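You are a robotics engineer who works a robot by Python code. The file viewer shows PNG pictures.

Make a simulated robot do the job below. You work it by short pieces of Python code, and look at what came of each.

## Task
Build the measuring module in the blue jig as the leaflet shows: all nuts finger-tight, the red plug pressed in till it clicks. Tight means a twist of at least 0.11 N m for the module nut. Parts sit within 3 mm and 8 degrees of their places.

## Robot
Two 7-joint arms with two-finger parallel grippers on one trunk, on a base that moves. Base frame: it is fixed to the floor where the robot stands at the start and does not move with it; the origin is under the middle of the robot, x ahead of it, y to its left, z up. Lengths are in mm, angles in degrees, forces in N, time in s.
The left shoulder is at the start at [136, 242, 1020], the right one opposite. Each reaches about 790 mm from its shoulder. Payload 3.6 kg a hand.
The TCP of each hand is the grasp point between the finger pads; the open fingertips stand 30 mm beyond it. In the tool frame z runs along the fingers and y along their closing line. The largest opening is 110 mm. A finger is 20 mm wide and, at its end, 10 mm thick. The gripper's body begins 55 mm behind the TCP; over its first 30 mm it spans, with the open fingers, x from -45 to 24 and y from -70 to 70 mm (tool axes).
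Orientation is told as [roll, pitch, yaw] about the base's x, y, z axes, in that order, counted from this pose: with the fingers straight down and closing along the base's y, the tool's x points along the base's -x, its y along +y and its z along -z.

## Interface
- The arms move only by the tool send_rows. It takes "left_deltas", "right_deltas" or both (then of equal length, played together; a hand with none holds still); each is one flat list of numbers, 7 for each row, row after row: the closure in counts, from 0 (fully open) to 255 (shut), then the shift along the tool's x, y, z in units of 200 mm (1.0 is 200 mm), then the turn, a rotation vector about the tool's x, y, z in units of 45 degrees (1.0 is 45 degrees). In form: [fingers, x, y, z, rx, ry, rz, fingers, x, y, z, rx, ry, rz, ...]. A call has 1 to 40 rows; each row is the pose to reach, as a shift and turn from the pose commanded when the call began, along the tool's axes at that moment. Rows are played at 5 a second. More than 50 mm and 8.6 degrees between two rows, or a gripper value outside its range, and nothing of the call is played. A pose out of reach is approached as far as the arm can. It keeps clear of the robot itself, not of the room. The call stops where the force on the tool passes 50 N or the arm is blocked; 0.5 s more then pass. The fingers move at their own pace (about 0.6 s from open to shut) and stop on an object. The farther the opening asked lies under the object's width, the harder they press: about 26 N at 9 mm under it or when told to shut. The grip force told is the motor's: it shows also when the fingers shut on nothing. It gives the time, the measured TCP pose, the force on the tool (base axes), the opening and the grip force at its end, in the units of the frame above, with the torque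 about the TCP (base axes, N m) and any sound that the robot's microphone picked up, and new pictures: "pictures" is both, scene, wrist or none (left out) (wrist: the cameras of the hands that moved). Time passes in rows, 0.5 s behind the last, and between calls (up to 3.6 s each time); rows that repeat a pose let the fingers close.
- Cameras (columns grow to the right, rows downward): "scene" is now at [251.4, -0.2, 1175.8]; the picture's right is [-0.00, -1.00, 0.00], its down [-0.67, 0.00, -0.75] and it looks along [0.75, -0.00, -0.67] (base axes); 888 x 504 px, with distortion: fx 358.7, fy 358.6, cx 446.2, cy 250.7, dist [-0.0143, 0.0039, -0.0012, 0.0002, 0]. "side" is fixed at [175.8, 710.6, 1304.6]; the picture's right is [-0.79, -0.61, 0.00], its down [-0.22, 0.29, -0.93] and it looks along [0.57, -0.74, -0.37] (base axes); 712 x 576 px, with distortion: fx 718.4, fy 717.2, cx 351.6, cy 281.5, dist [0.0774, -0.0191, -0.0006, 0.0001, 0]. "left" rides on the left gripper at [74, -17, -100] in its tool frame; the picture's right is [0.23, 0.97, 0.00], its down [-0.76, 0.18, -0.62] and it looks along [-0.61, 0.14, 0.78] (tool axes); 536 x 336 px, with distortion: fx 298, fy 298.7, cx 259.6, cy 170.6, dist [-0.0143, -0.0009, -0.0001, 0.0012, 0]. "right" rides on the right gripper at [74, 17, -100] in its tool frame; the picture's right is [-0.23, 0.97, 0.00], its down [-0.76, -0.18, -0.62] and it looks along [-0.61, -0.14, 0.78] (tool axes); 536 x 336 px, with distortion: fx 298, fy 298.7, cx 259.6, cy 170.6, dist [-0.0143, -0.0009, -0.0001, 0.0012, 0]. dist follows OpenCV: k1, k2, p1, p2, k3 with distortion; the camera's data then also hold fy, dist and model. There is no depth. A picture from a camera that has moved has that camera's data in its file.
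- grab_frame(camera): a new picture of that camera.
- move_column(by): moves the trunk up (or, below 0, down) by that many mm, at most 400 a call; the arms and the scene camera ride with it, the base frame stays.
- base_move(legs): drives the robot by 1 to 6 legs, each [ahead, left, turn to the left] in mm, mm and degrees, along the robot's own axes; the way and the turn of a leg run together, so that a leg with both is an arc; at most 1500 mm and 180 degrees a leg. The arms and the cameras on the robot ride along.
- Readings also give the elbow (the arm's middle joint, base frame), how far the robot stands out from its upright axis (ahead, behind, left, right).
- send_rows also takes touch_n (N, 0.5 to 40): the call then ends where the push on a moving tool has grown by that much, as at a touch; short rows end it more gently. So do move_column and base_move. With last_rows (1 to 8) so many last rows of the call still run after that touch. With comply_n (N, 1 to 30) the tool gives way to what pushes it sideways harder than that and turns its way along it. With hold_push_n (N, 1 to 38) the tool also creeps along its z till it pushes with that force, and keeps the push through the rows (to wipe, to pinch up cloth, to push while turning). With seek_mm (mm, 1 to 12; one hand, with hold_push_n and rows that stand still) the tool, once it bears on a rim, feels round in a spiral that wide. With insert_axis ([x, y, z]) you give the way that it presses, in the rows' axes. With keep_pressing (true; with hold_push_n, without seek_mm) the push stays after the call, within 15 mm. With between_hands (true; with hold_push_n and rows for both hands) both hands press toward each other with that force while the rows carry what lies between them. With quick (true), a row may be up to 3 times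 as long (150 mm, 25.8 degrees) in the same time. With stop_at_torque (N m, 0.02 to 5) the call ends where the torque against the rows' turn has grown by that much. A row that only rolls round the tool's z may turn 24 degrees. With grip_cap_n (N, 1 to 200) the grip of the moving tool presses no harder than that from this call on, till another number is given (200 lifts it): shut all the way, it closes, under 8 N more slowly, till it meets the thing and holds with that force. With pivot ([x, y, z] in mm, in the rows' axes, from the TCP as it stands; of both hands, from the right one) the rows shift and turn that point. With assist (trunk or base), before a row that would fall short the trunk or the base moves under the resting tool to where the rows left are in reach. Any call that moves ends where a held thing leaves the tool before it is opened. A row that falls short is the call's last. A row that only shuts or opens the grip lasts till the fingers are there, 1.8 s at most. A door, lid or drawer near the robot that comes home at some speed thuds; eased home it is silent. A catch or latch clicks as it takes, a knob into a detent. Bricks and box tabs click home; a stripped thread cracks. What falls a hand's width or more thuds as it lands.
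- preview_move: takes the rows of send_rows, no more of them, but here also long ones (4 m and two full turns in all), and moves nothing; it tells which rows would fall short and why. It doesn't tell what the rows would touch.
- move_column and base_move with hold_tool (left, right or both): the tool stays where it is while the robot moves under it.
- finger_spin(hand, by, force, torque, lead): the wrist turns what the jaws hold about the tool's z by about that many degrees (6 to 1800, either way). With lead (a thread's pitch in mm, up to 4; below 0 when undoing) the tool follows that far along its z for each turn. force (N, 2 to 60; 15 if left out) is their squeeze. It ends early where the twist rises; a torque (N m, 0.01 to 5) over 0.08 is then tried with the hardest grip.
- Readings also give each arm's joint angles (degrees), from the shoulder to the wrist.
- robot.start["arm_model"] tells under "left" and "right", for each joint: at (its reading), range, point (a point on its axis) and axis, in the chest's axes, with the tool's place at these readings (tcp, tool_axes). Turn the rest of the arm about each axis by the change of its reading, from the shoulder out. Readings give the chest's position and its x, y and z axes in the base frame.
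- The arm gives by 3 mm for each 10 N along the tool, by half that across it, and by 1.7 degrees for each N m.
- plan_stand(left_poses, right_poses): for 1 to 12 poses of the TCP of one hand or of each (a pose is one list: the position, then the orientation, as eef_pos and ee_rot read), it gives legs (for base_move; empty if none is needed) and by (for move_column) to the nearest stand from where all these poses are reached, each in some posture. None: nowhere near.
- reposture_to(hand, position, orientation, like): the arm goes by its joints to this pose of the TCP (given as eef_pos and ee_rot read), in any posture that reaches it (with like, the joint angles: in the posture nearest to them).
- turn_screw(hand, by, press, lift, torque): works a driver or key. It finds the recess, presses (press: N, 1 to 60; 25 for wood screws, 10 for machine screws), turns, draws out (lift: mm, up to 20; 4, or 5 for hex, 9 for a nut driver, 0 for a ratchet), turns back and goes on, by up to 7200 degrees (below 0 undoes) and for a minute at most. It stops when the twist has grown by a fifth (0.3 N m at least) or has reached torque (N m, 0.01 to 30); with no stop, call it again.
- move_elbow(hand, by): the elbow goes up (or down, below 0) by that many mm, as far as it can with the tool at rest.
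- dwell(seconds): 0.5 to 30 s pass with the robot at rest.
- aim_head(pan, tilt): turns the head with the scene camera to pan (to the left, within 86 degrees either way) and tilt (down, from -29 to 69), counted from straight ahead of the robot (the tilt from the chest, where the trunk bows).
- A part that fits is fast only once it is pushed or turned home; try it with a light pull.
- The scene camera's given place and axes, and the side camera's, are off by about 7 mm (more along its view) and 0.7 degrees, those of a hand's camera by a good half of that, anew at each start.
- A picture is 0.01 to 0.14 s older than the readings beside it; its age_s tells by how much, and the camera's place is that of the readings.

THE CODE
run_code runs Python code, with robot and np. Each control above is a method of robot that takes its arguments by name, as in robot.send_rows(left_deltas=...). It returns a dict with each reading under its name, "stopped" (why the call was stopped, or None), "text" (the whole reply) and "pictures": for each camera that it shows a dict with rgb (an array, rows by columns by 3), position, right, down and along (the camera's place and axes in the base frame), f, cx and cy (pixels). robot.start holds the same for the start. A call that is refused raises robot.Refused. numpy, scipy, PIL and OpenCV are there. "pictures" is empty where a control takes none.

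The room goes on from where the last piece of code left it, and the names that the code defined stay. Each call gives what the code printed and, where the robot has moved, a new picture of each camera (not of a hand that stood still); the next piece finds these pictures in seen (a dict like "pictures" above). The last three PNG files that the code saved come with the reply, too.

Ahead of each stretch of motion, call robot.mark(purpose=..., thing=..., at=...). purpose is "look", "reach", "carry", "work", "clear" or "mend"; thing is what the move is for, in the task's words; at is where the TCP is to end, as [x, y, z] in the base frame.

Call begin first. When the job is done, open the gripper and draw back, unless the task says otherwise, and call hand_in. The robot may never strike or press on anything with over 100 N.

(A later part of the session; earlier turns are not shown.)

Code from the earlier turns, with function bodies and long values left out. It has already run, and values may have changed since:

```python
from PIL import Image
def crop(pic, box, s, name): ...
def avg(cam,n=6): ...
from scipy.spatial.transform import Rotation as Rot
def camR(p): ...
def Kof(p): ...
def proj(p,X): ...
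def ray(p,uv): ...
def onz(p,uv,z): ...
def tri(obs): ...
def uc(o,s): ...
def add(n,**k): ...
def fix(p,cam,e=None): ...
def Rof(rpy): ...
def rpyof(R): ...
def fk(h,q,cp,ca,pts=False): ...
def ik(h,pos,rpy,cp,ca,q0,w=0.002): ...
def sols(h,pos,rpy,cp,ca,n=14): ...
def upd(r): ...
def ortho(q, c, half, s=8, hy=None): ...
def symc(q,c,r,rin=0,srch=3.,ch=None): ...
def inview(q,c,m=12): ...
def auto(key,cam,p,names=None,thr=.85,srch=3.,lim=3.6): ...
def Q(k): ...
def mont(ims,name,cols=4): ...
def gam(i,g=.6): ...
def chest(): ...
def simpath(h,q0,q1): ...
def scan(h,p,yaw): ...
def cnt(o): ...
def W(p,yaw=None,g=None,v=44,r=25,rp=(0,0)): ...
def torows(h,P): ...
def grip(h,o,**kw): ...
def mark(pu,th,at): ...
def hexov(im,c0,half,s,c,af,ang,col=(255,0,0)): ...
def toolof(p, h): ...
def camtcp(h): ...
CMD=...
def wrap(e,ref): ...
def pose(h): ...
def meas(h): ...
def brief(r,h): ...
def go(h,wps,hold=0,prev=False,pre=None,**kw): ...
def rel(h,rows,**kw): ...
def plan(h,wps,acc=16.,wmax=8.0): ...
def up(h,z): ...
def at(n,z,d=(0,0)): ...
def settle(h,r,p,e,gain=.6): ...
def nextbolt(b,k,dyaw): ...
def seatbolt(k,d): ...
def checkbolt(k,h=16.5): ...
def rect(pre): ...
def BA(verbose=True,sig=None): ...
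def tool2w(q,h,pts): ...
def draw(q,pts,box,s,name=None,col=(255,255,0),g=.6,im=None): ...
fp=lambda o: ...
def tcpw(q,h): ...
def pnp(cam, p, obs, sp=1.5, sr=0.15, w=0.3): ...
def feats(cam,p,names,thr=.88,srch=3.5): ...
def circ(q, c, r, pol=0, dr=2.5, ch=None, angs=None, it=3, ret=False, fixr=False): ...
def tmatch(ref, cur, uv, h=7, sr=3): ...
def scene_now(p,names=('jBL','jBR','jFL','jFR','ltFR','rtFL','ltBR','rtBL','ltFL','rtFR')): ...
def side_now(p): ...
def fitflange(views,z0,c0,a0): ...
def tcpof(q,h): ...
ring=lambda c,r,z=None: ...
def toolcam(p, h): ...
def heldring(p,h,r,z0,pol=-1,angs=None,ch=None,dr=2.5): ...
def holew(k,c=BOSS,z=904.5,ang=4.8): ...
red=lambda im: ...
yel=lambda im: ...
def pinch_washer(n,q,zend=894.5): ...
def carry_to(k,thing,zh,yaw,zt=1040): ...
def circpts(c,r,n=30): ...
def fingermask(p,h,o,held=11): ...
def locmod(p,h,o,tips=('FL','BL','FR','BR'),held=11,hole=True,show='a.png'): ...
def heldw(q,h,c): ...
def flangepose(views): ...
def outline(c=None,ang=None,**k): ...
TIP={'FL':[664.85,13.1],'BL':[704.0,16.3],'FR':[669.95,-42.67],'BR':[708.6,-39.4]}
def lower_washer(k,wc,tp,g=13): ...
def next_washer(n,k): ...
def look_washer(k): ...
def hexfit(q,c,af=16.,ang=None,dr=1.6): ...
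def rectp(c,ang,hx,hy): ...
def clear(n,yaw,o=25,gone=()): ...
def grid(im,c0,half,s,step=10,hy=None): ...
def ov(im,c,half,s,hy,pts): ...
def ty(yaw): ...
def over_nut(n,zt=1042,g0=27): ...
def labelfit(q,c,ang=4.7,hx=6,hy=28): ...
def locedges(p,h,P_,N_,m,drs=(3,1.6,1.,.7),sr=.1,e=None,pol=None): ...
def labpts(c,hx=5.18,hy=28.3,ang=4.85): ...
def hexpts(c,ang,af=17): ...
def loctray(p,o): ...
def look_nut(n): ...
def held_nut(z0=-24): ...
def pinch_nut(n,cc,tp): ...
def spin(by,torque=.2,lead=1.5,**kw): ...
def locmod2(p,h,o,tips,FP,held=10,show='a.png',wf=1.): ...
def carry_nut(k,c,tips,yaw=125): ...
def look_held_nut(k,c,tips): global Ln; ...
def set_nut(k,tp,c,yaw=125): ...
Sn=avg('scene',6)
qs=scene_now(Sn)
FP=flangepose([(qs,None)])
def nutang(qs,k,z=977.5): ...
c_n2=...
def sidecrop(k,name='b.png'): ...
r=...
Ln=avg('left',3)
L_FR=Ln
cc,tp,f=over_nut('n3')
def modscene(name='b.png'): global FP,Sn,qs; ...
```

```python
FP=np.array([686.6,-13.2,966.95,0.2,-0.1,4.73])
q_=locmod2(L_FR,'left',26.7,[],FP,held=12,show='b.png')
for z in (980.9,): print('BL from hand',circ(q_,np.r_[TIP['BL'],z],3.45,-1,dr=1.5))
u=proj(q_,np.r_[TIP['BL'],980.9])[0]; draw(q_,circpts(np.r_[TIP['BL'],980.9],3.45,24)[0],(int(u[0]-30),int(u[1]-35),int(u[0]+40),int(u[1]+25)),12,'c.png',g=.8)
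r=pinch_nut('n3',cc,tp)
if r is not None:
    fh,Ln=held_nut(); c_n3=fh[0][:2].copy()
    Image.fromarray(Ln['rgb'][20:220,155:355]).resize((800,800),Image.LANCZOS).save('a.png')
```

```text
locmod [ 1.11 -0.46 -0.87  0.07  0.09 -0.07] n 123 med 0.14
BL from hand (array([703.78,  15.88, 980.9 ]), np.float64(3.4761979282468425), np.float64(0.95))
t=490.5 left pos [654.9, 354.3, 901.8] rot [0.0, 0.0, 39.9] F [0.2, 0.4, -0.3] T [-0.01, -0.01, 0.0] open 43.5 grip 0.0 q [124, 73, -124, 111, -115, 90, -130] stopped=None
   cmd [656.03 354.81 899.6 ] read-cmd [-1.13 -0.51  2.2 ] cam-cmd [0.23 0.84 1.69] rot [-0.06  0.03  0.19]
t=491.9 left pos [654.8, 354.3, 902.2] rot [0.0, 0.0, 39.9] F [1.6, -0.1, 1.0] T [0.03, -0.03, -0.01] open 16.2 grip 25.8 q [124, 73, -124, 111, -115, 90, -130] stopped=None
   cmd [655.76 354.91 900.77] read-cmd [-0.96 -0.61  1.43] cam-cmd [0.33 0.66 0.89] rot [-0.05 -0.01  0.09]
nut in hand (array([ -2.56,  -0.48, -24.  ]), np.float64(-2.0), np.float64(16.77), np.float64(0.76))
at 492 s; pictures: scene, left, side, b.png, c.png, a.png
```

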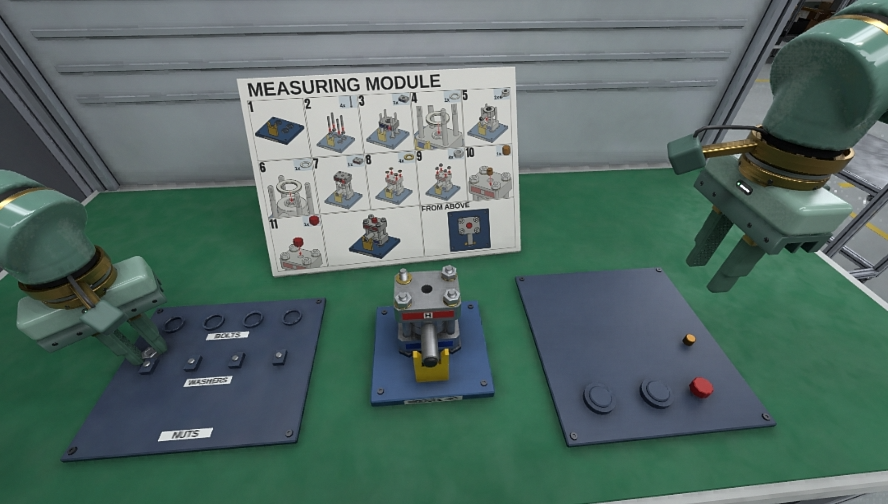

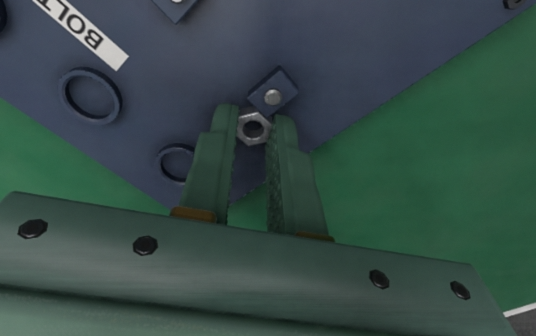

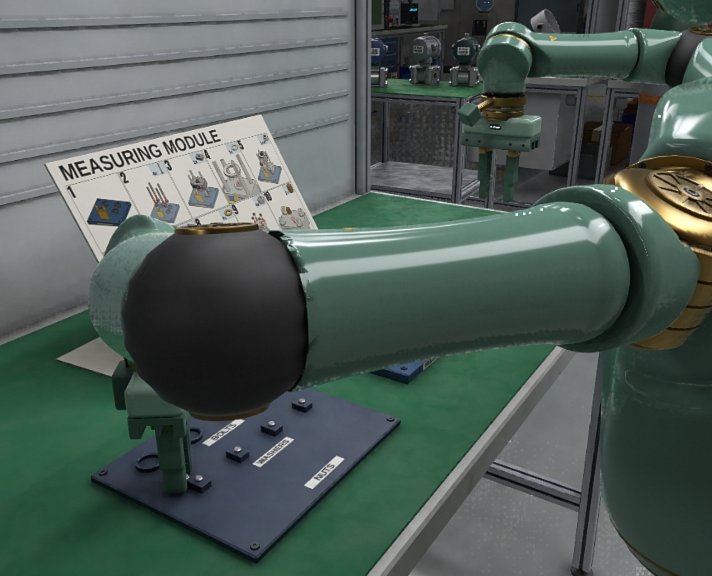

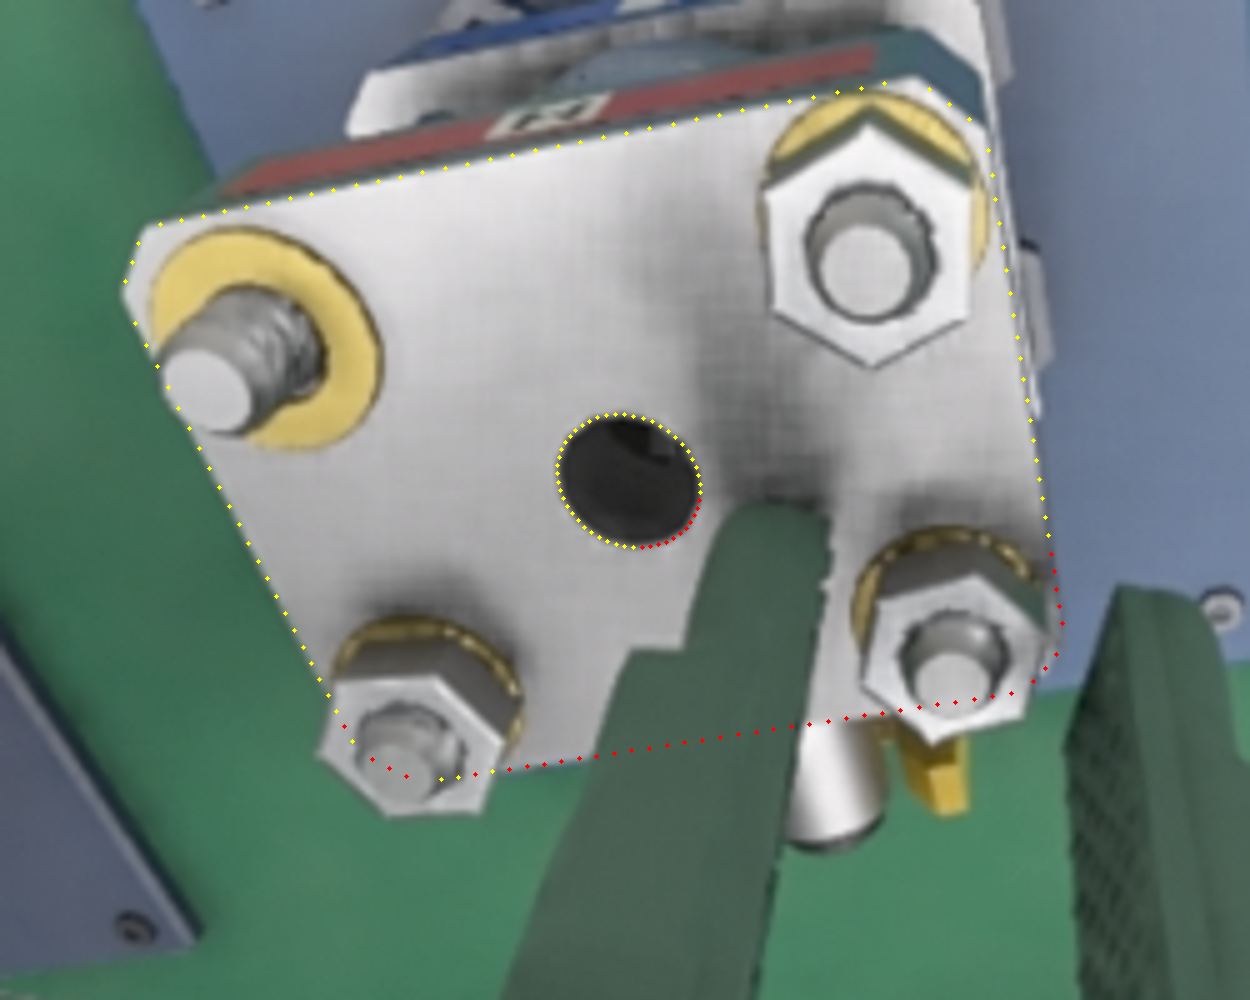

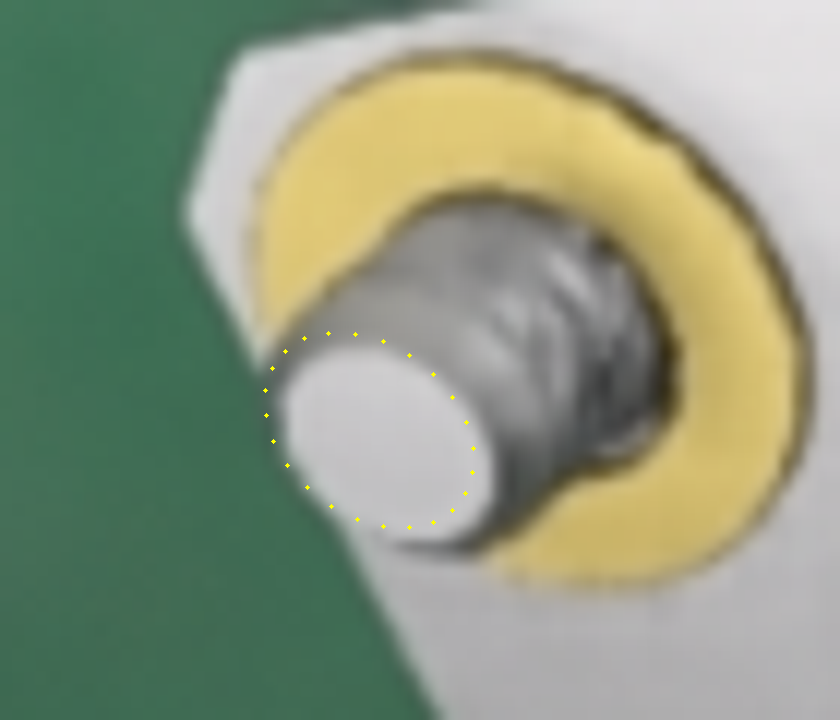

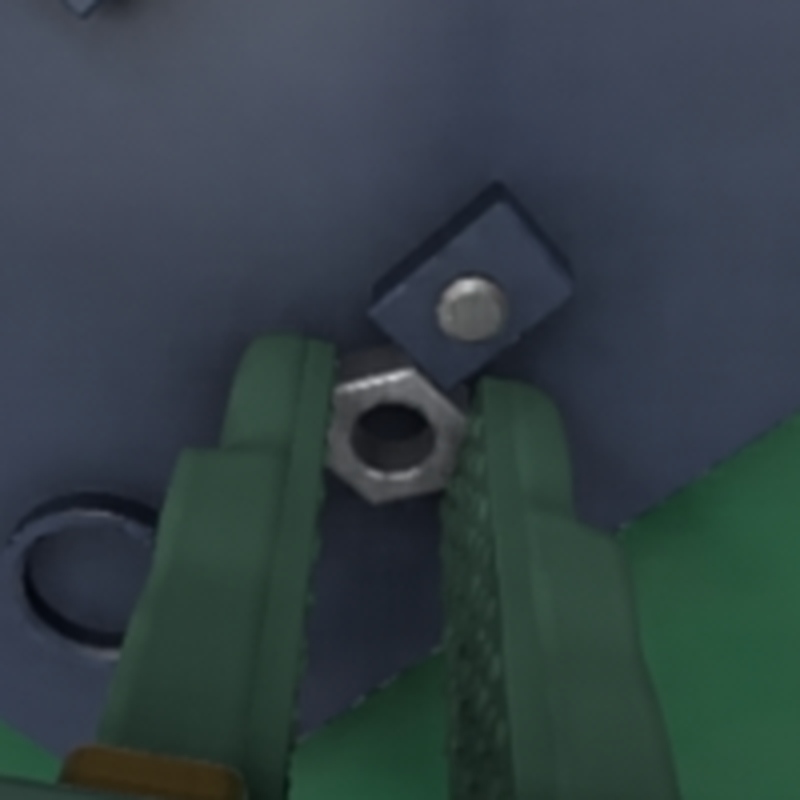

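```python
q=loctray(Ln,16.2); tp_=tcpw(q,'left'); f_=hexfit(q,[655,354.5,875.55],17,-20,dr=2.); print(tp_,f_)
d=Rot.from_euler('xyz',tp_[1],degrees=True).as_matrix().T@(f_[0]-tp_[0]); print(d)
qt=toolcam(Ln,'left')
for z in(-25,-26,-27): print(hexfit(qt,[-1.4,-.2,z],17,0,dr=1.5), circ(qt,[-1.4,-.2,z],5,1,dr=1.5))
```

```text
locedges [-0.03  0.4  -0.25 -0.   -0.   -0.01] n 17 med 0.05
(array([656.12, 355.79, 902.11]), array([-0.15, -0.  , 39.84])) (array([655.48, 354.95, 875.55]), np.float64(-22.1), np.float64(17.13), np.float64(0.76))
[ -1.04  -0.17 -26.56]
(array([ -1.96,  -0.35, -25.  ]), np.float64(-2.2), np.float64(16.9), np.float64(0.76)) (array([ -1.98,  -0.25, -25.  ]), np.float64(5.034158968318805), np.float64(0.9333333333333333))
(array([ -1.37,  -0.24, -26.  ]), np.float64(-2.1), np.float64(17.05), np.float64(0.79)) (array([ -1.4 ,  -0.13, -26.  ]), np.float64(5.078679462646743), np.float64(0.9833333333333333))
(array([ -0.78,  -0.12, -27.  ]), np.float64(-2.1), np.float64(17.18), np.float64(0.76)) (array([ -0.8 ,  -0.02, -27.  ]), np.float64(5.11434507457332), np.float64(0.9333333333333333))
at 492 s; pictures: none, as the robot has not moved
```

```python
TIP['BL']=[704.0,15.8]; c_n3=np.array([-1.1,-.17])
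y0=pose('left')[1][2]; yaw=125; k='BL'
Rz=Rot.from_euler('z',yaw,degrees=True).as_matrix()[:2,:2]; p=np.array(TIP[k])-Rz@c_n3
mark('carry','nut',np.r_[p,1009])
go('left',[W(up('left',928),y0,r=8,v=18),W(up('left',1038),y0+(yaw-y0)*.3,r=55,v=40),W(np.r_[p,1045],yaw,r=18),W(np.r_[p,1021],yaw,v=14)])
Ln=avg('left',5); q=locmod2(Ln,'left',16.2,[],FP); wc,tp=heldw(q,'left',np.r_[c_n3,-26.5]); print(tp,wc,np.array(TIP[k])-wc[:2])
qt=toolcam(Ln,'left'); print(circ(qt,[-1.1,-.2,-26.5],5,1,dr=1.2))
sidecrop('BL')
```

```text
t=495.6 left pos [702.0, 17.5, 1021.7] rot [0.1, 0.1, 125.0] F [0.4, 0.6, -0.2] T [0.0, 0.0, -0.01] open 16.2 grip 26.0 q [118, 20, -98, 94, -107, 104, -15] stopped=None
   cmd [ 703.23   16.6  1021.  ] read-cmd [-1.23  0.9   0.7 ] cam-cmd [-1.39  2.39 -0.26] rot [ 0.03  0.11 -0.02]
locmod [ 0.89 -0.36 -0.76  0.09 -0.01 -0.07] n 131 med 0.14
(array([ 701.82,   17.65, 1020.99]), array([ -0.12,   0.19, 125.02])) [702.68  16.81 994.5 ] [ 1.32 -1.01]
(array([ -1.38,   0.04, -26.5 ]), np.float64(5.576761638438255), np.float64(0.7666666666666667))
at 496 s; pictures: scene, left, side, a.png, b.png
```

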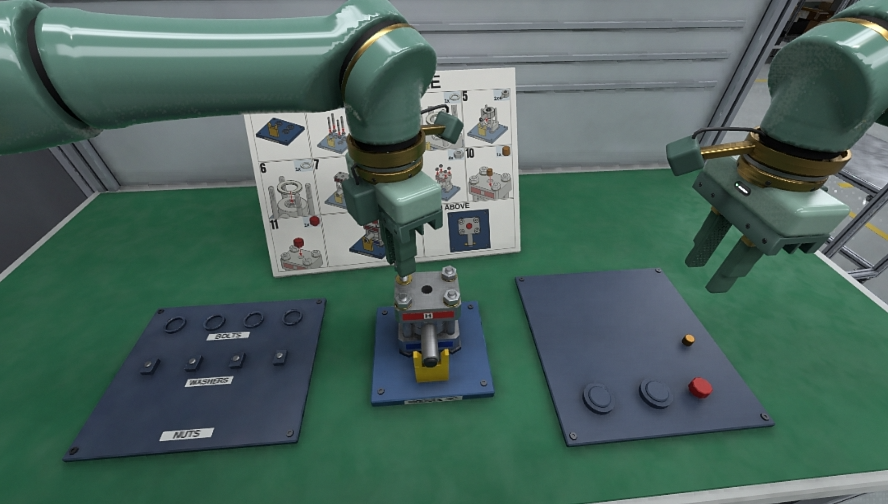

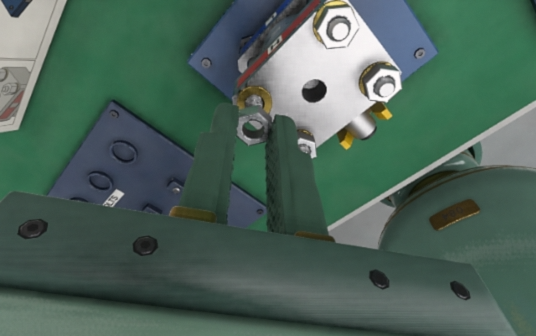

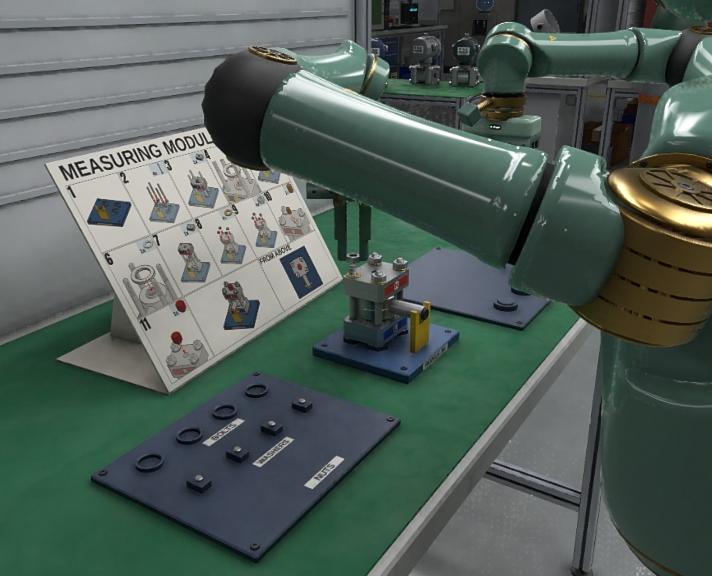

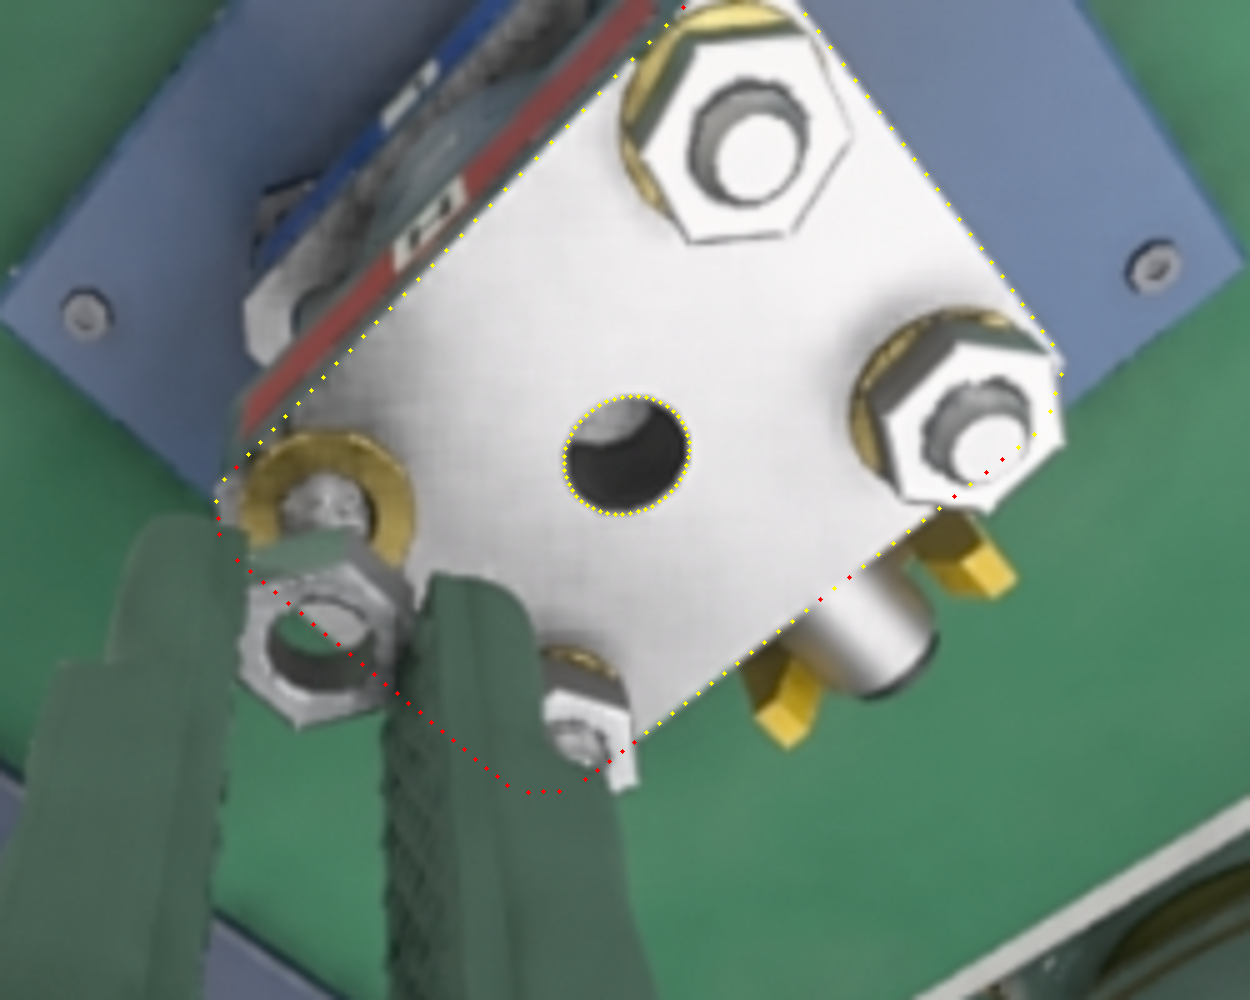

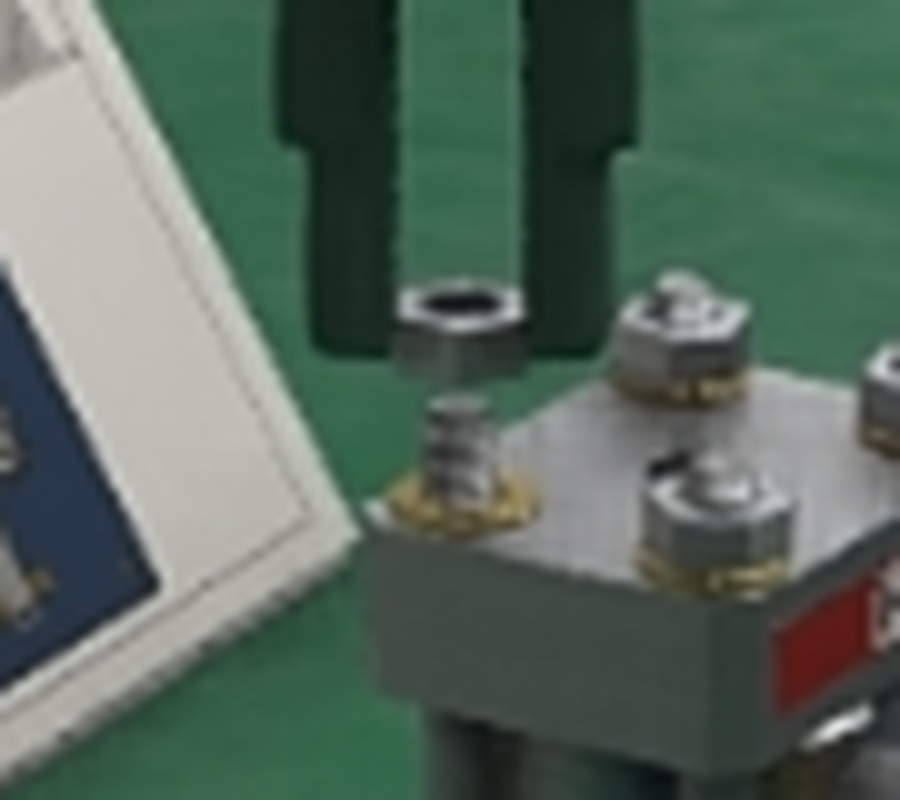

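```python
CMD['left']=[tp[0].copy(),wrap(tp[1],[0,0,125])]
r=go('left',[W(np.r_[p,1018],125,v=2.5,r=.5),W(np.r_[p,1007.5],125,v=1.3)],touch_n=4)
Ln=avg('left',5); q=locmod2(Ln,'left',16.2,[],FP); wc,tp=heldw(q,'left',np.r_[c_n3,-26.5]); print(tp,wc,np.array(TIP[k])-wc[:2])
sidecrop('BL')
```

```text
t=497.9 left pos [703.5, 17.2, 1007.6] rot [0.1, -0.1, 125.0] F [-2.0, -0.2, 1.1] T [0.05, 0.07, -0.01] open 16.2 grip 26.1 q [117, 20, -99, 94, -108, 103, -15] stopped=None
   cmd [ 703.23   16.6  1007.5 ] read-cmd [0.27 0.6  0.1 ] cam-cmd [-0.37  0.81  1.91] rot [ 0.07 -0.05 -0.05]
locmod [-0.01 -0.61  0.14  0.25 -0.05 -0.26] n 131 med 0.11
(array([ 703.44,   16.88, 1008.59]), array([ -0.21,   0.2 , 125.07])) [704.35  16.06 982.09] [-0.35 -0.26]
at 498 s; pictures: scene, left, side, a.png, b.png
```

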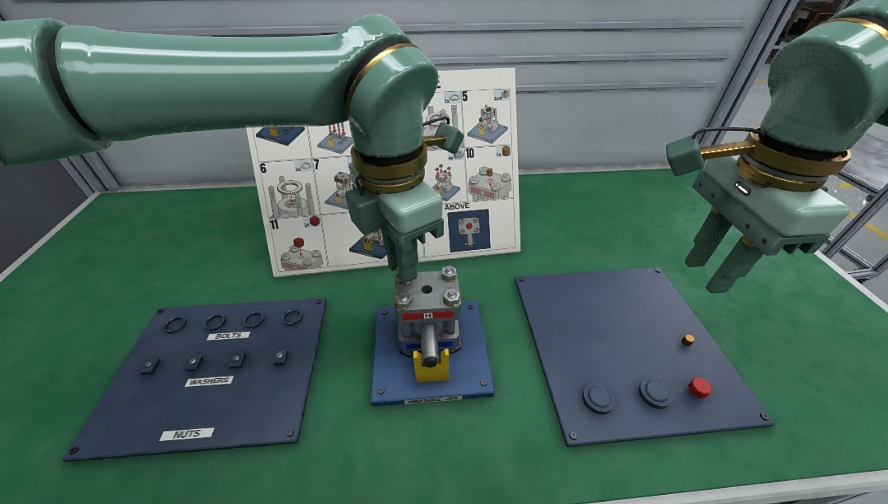

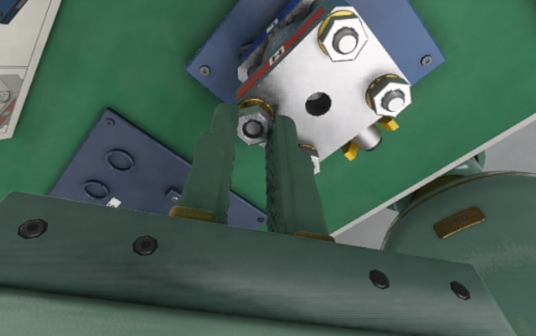

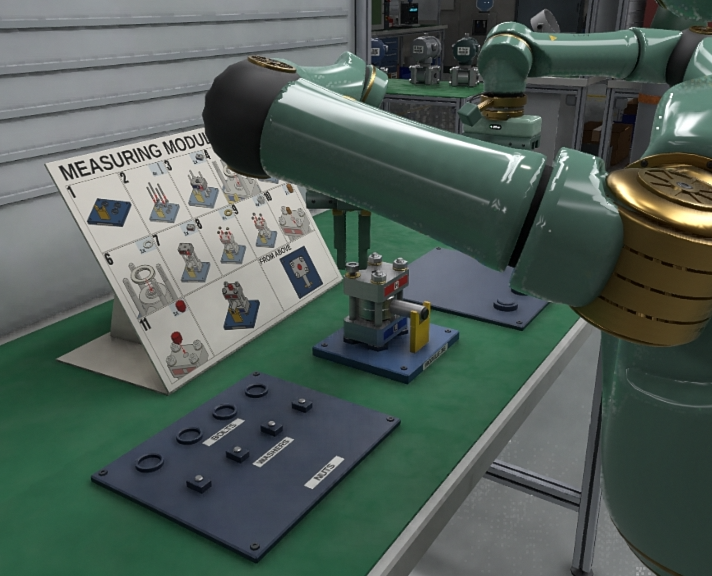

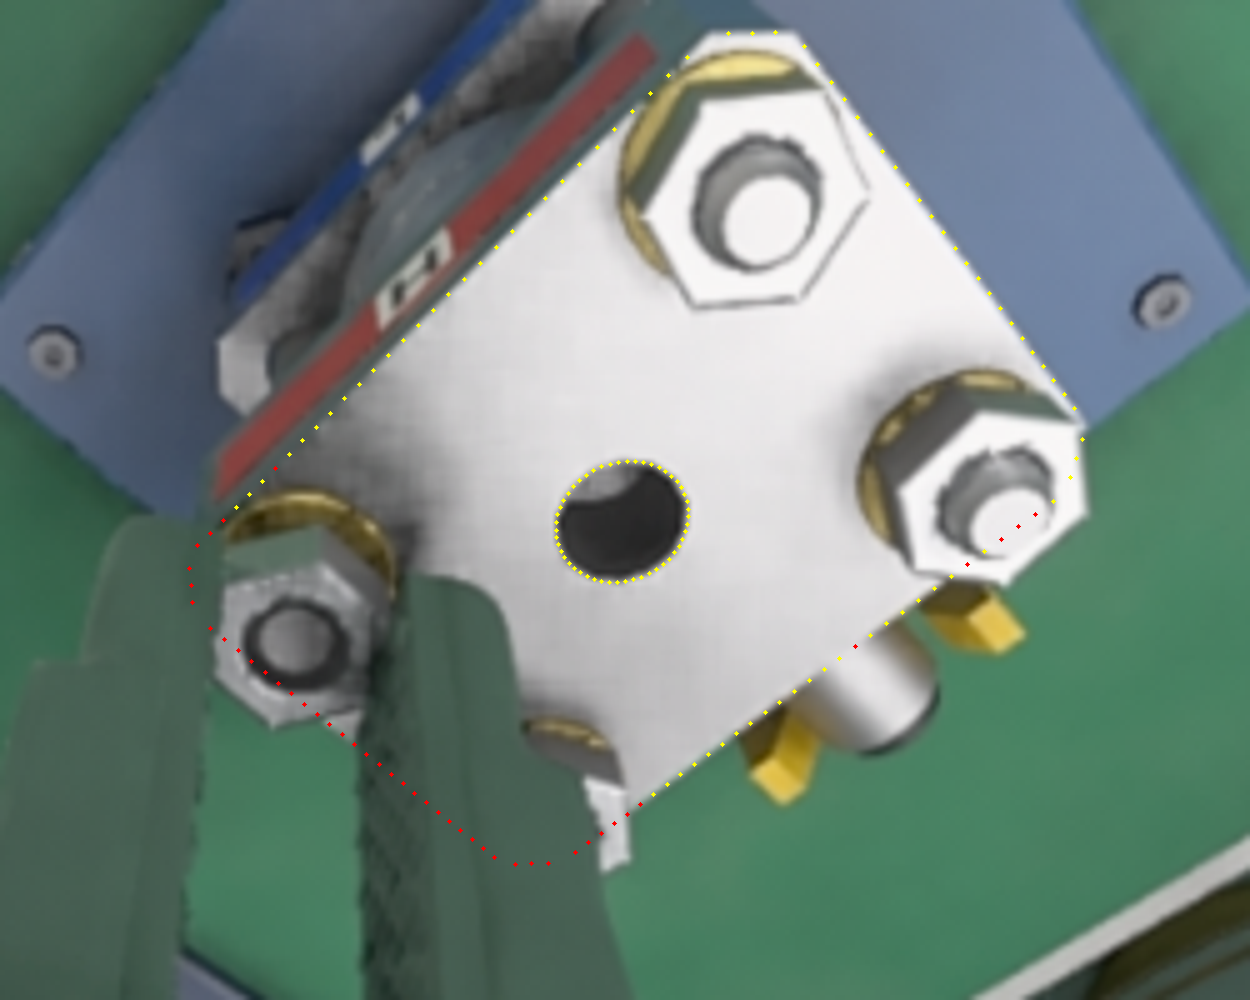

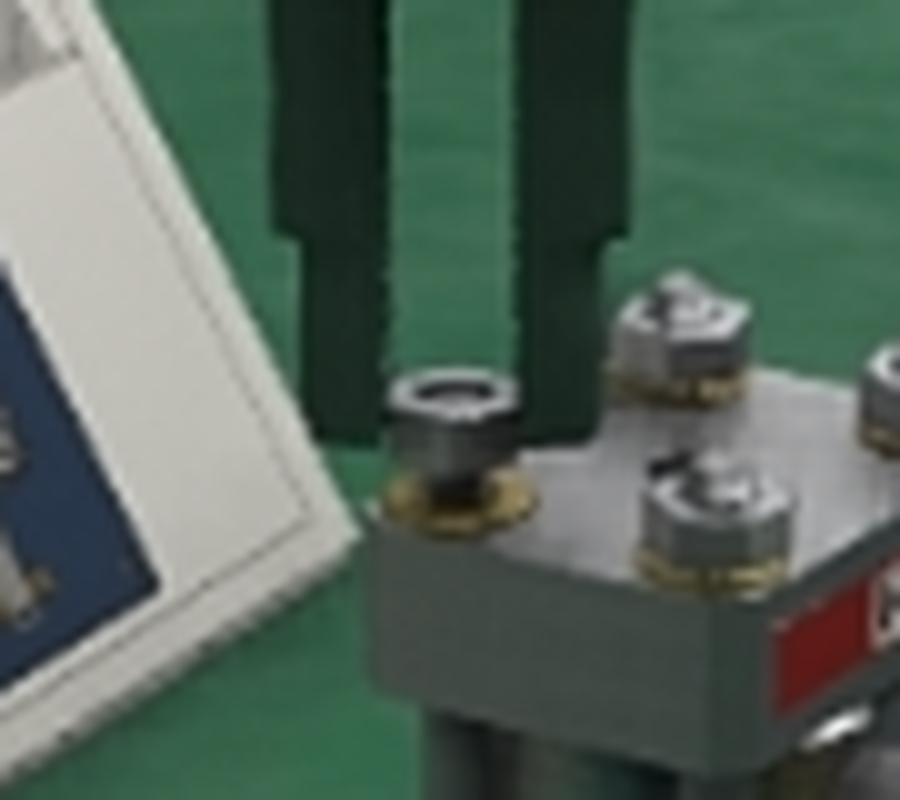

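```python
mark('work','nut',np.r_[TIP['BL'],1000.5])
d=wc[:2]-tp[0][:2]-.5*(wc[:2]-np.array(TIP['BL']))+Rot.from_euler('z',125,degrees=True).as_matrix()[:2,:2]@np.array([0,.17]); print(d)
rel('left',[(24,[0,0,0]),(24,[0,0,0]),(24,np.r_[d,-2.4])])
Ln=avg('left',4); qt=toolcam(Ln,'left'); print(circ(qt,[0,-.2,-24],5,1,dr=1.5), hexfit(qt,[0,-.2,-24],17,0,dr=1.5))
q=locmod2(Ln,'left',24,[],FP); print(tcpw(q,'left'))
sidecrop('BL')
```

```text
[ 0.59 -1.05]
t=499.0 left pos [704.8, 13.9, 1004.1] rot [0.1, -0.1, 124.9] F [0.3, -0.4, 0.0] T [0.01, -0.01, -0.04] open 24.5 grip 0.1 q [116, 19, -99, 94, -108, 103, -14] stopped=None
   cmd [ 703.79   15.98 1005.7 ] read-cmd [ 1.01 -2.08 -1.6 ] cam-cmd [ 1.19  0.33 -1.11] rot [ 0.04 -0.06 -0.07]
(array([  1.52,   0.82, -24.  ]), np.float64(5.416960069433268), np.float64(0.85)) (array([  1.46,   0.86, -24.  ]), np.float64(-1.1), np.float64(16.45), np.float64(0.83))
locmod [ 0.87  0.16 -0.65  0.09 -0.06 -0.12] n 132 med 0.11
(array([ 704.71,   15.39, 1005.09]), array([ -0.11,  -0.  , 124.97]))
at 499 s; pictures: scene, left, side, a.png, b.png
```

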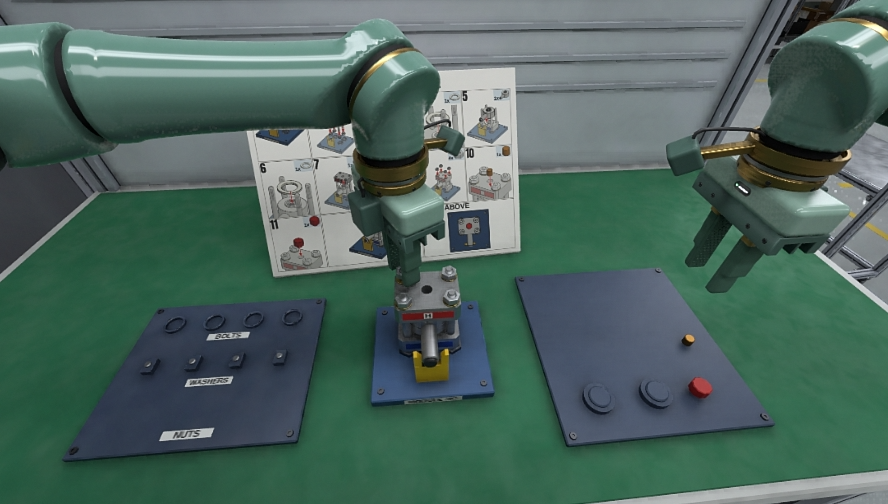

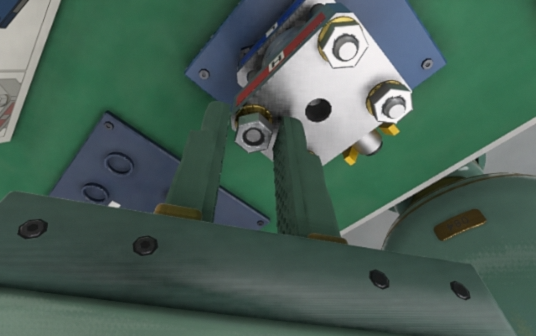

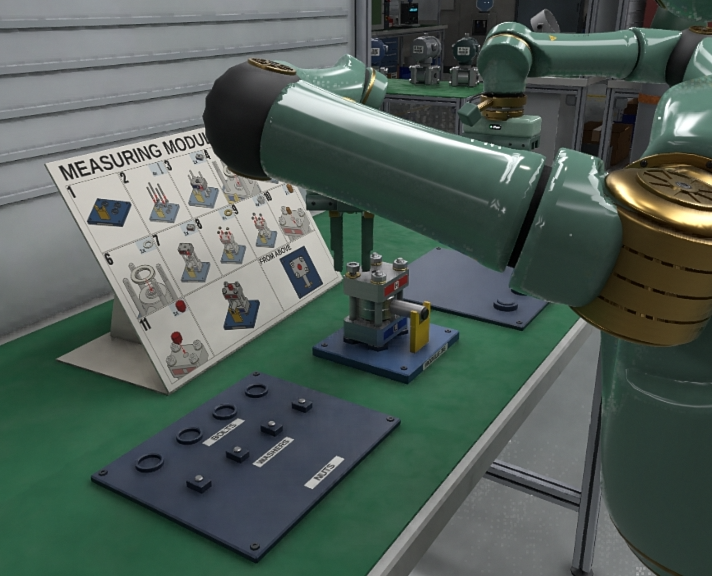

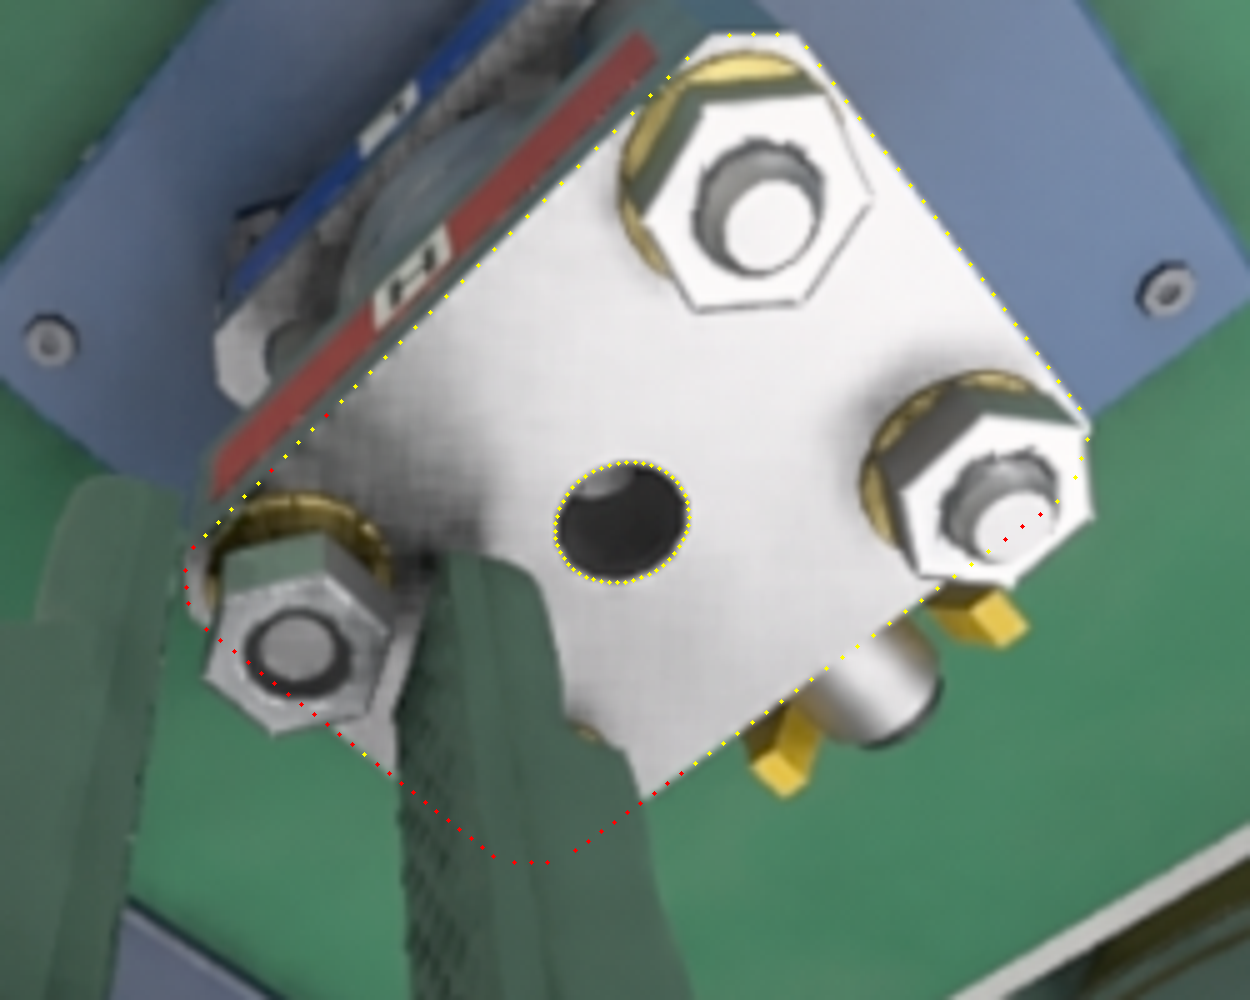

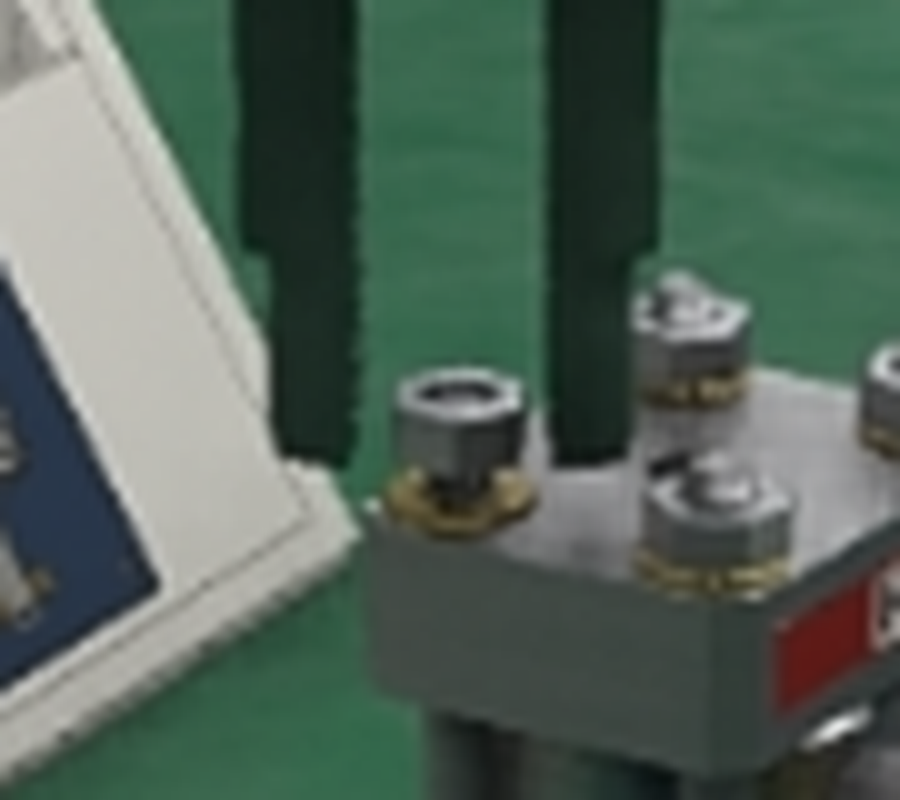

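```python
r=spin(1800,torque=.16)
sidecrop('BL')
Ln=avg('left',4); q=locmod2(Ln,'left',26.5,[],FP); print(tcpw(q,'left'))
```

```text
t=562.7 left pos [703.3, 16.7, 1001.1] rot [-0.4, -0.2, -15.8] F [-0.1, 0.0, -1.0] T [0.01, -0.01, 0.0] open 26.4 grip 0.1 q [124, 18, -109, 95, -97, 92, -152] stopped=None fingers rolled: 1220.0 strokes: 8
None
   now [ 703.86   16.12 1001.99] [ -0.42  -0.22 -15.77]
locmod [-0.15 -0.32  0.64  0.01  0.09 -0.08] n 131 med 0.12
(array([ 704.6 ,   15.74, 1002.17]), array([ -0.42,  -0.22, -15.62]))
at 563 s; pictures: scene, left, side, b.png, a.png
```

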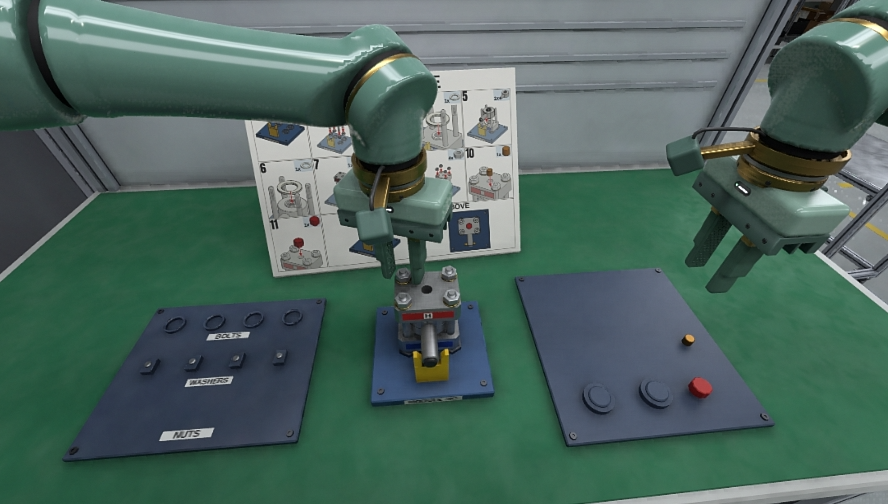

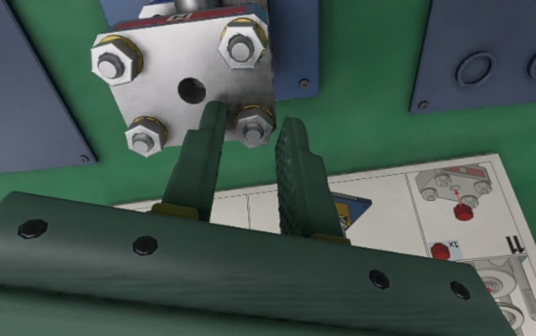

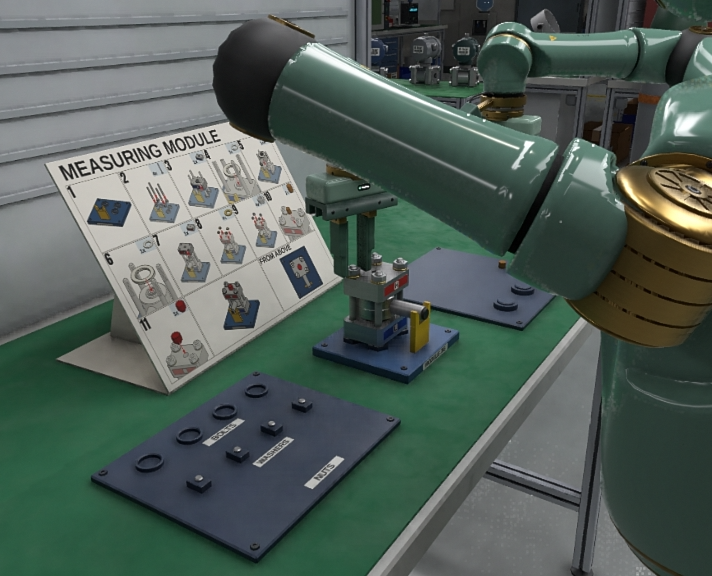

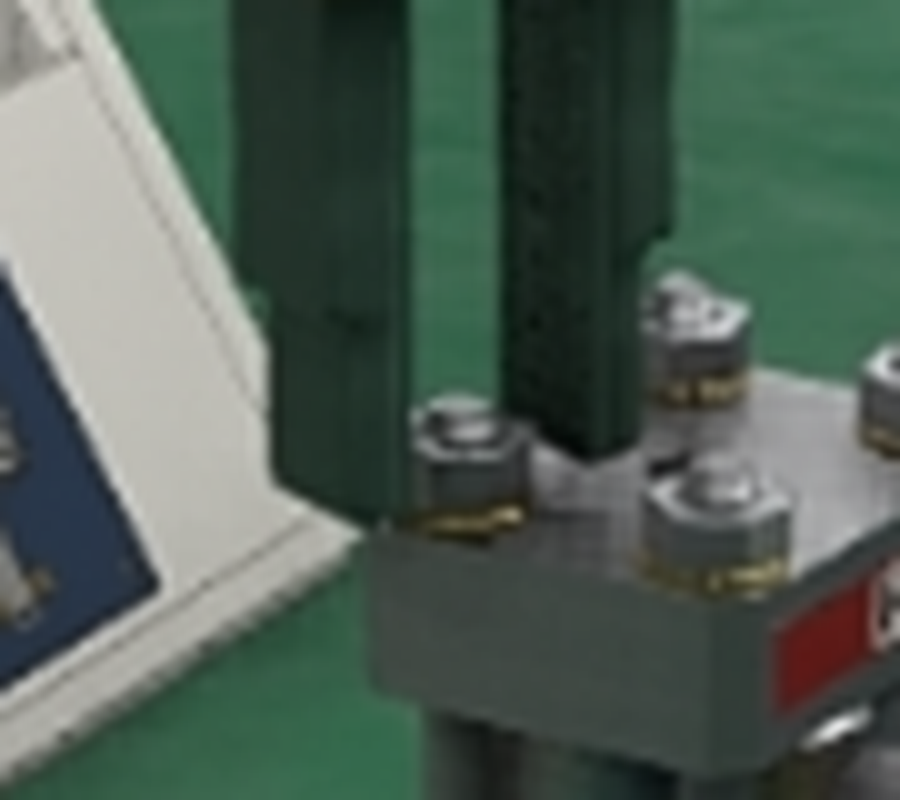

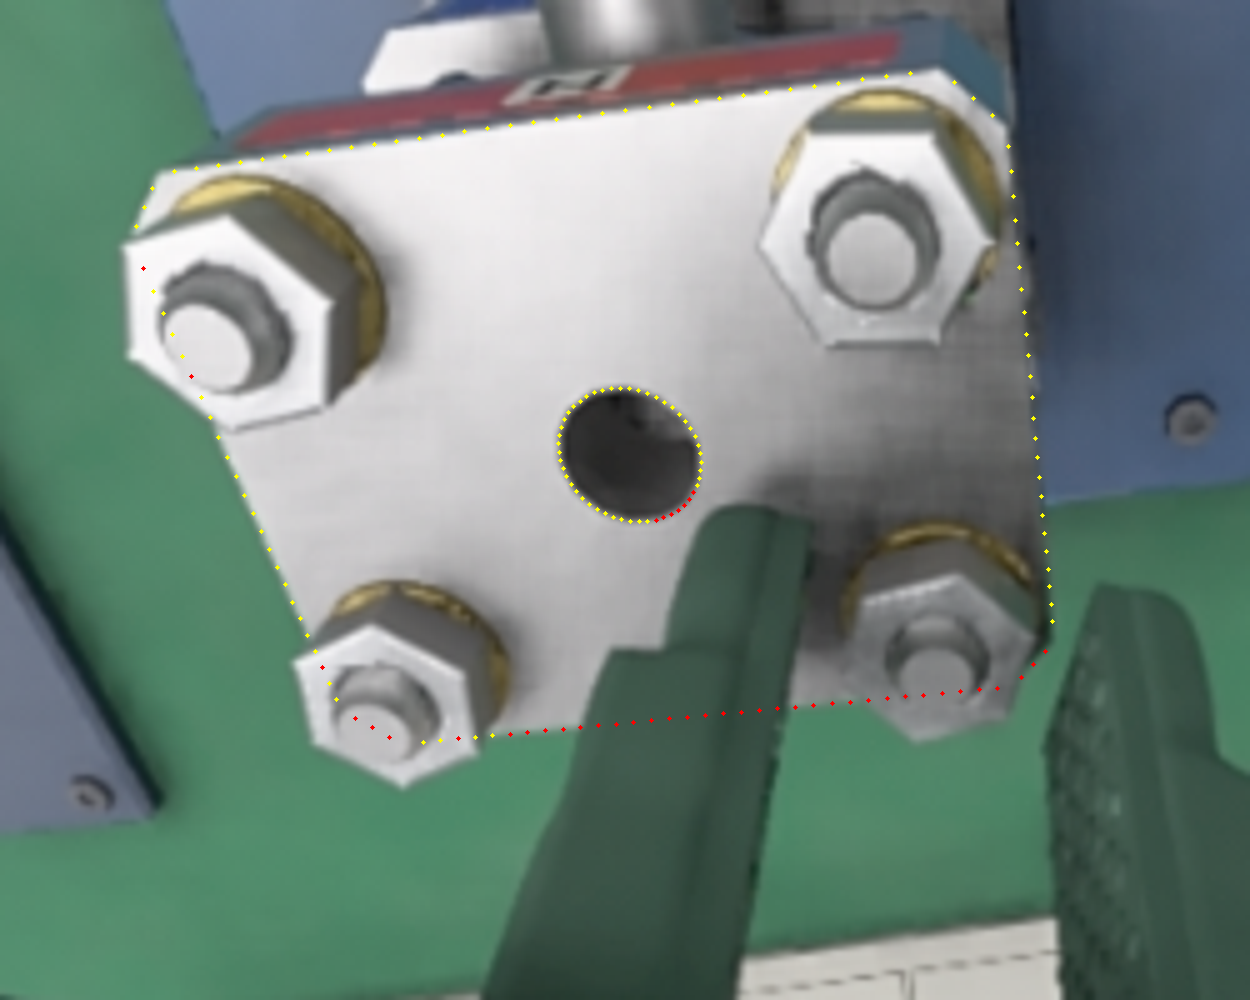

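```python
r=spin(720,torque=.16)
sidecrop('BL')
Ln=avg('left',4); L_BL=Ln; q=locmod2(Ln,'left',26.5,[],FP); tp=tcpw(q,'left'); print(tp)
for k in TIP: print(k,nutang(q,k,976.6))
```

```text
t=591.3 left pos [702.5, 16.5, 1002.7] rot [0.2, -0.2, -176.3] F [-0.5, 0.4, 0.7] T [0.01, 0.01, -0.06] open 26.4 grip 0.2 q [117, 20, -100, 94, -107, 101, 45] stopped=the twist at the wrist rose to the torque asked for fingers rolled: 208.0 strokes: 4
the twist at the wrist rose to the torque asked for
   now [ 702.44   16.95 1002.09] [  0.18  -0.19 183.72]
locmod [ 1.71  0.27  0.22  0.02  0.03 -0.01] n 67 med 0.14
(array([ 702.62,   15.45, 1001.45]), array([   0.18,   -0.15, -176.23]))
FL (array([664.9 ,  12.53, 976.6 ]), np.float64(28.1), np.float64(16.43), np.float64(0.98))
BL (array([704.02,  15.68, 976.6 ]), np.float64(2.9), np.float64(15.88), np.float64(0.88))
FR (array([669.84, -42.78, 976.6 ]), np.float64(43.0), np.float64(16.83), np.float64(0.57))
BR (array([708.67, -39.91, 976.6 ]), np.float64(53.7), np.float64(16.15), np.float64(0.95))
at 591 s; pictures: scene, left, side, b.png, a.png
```

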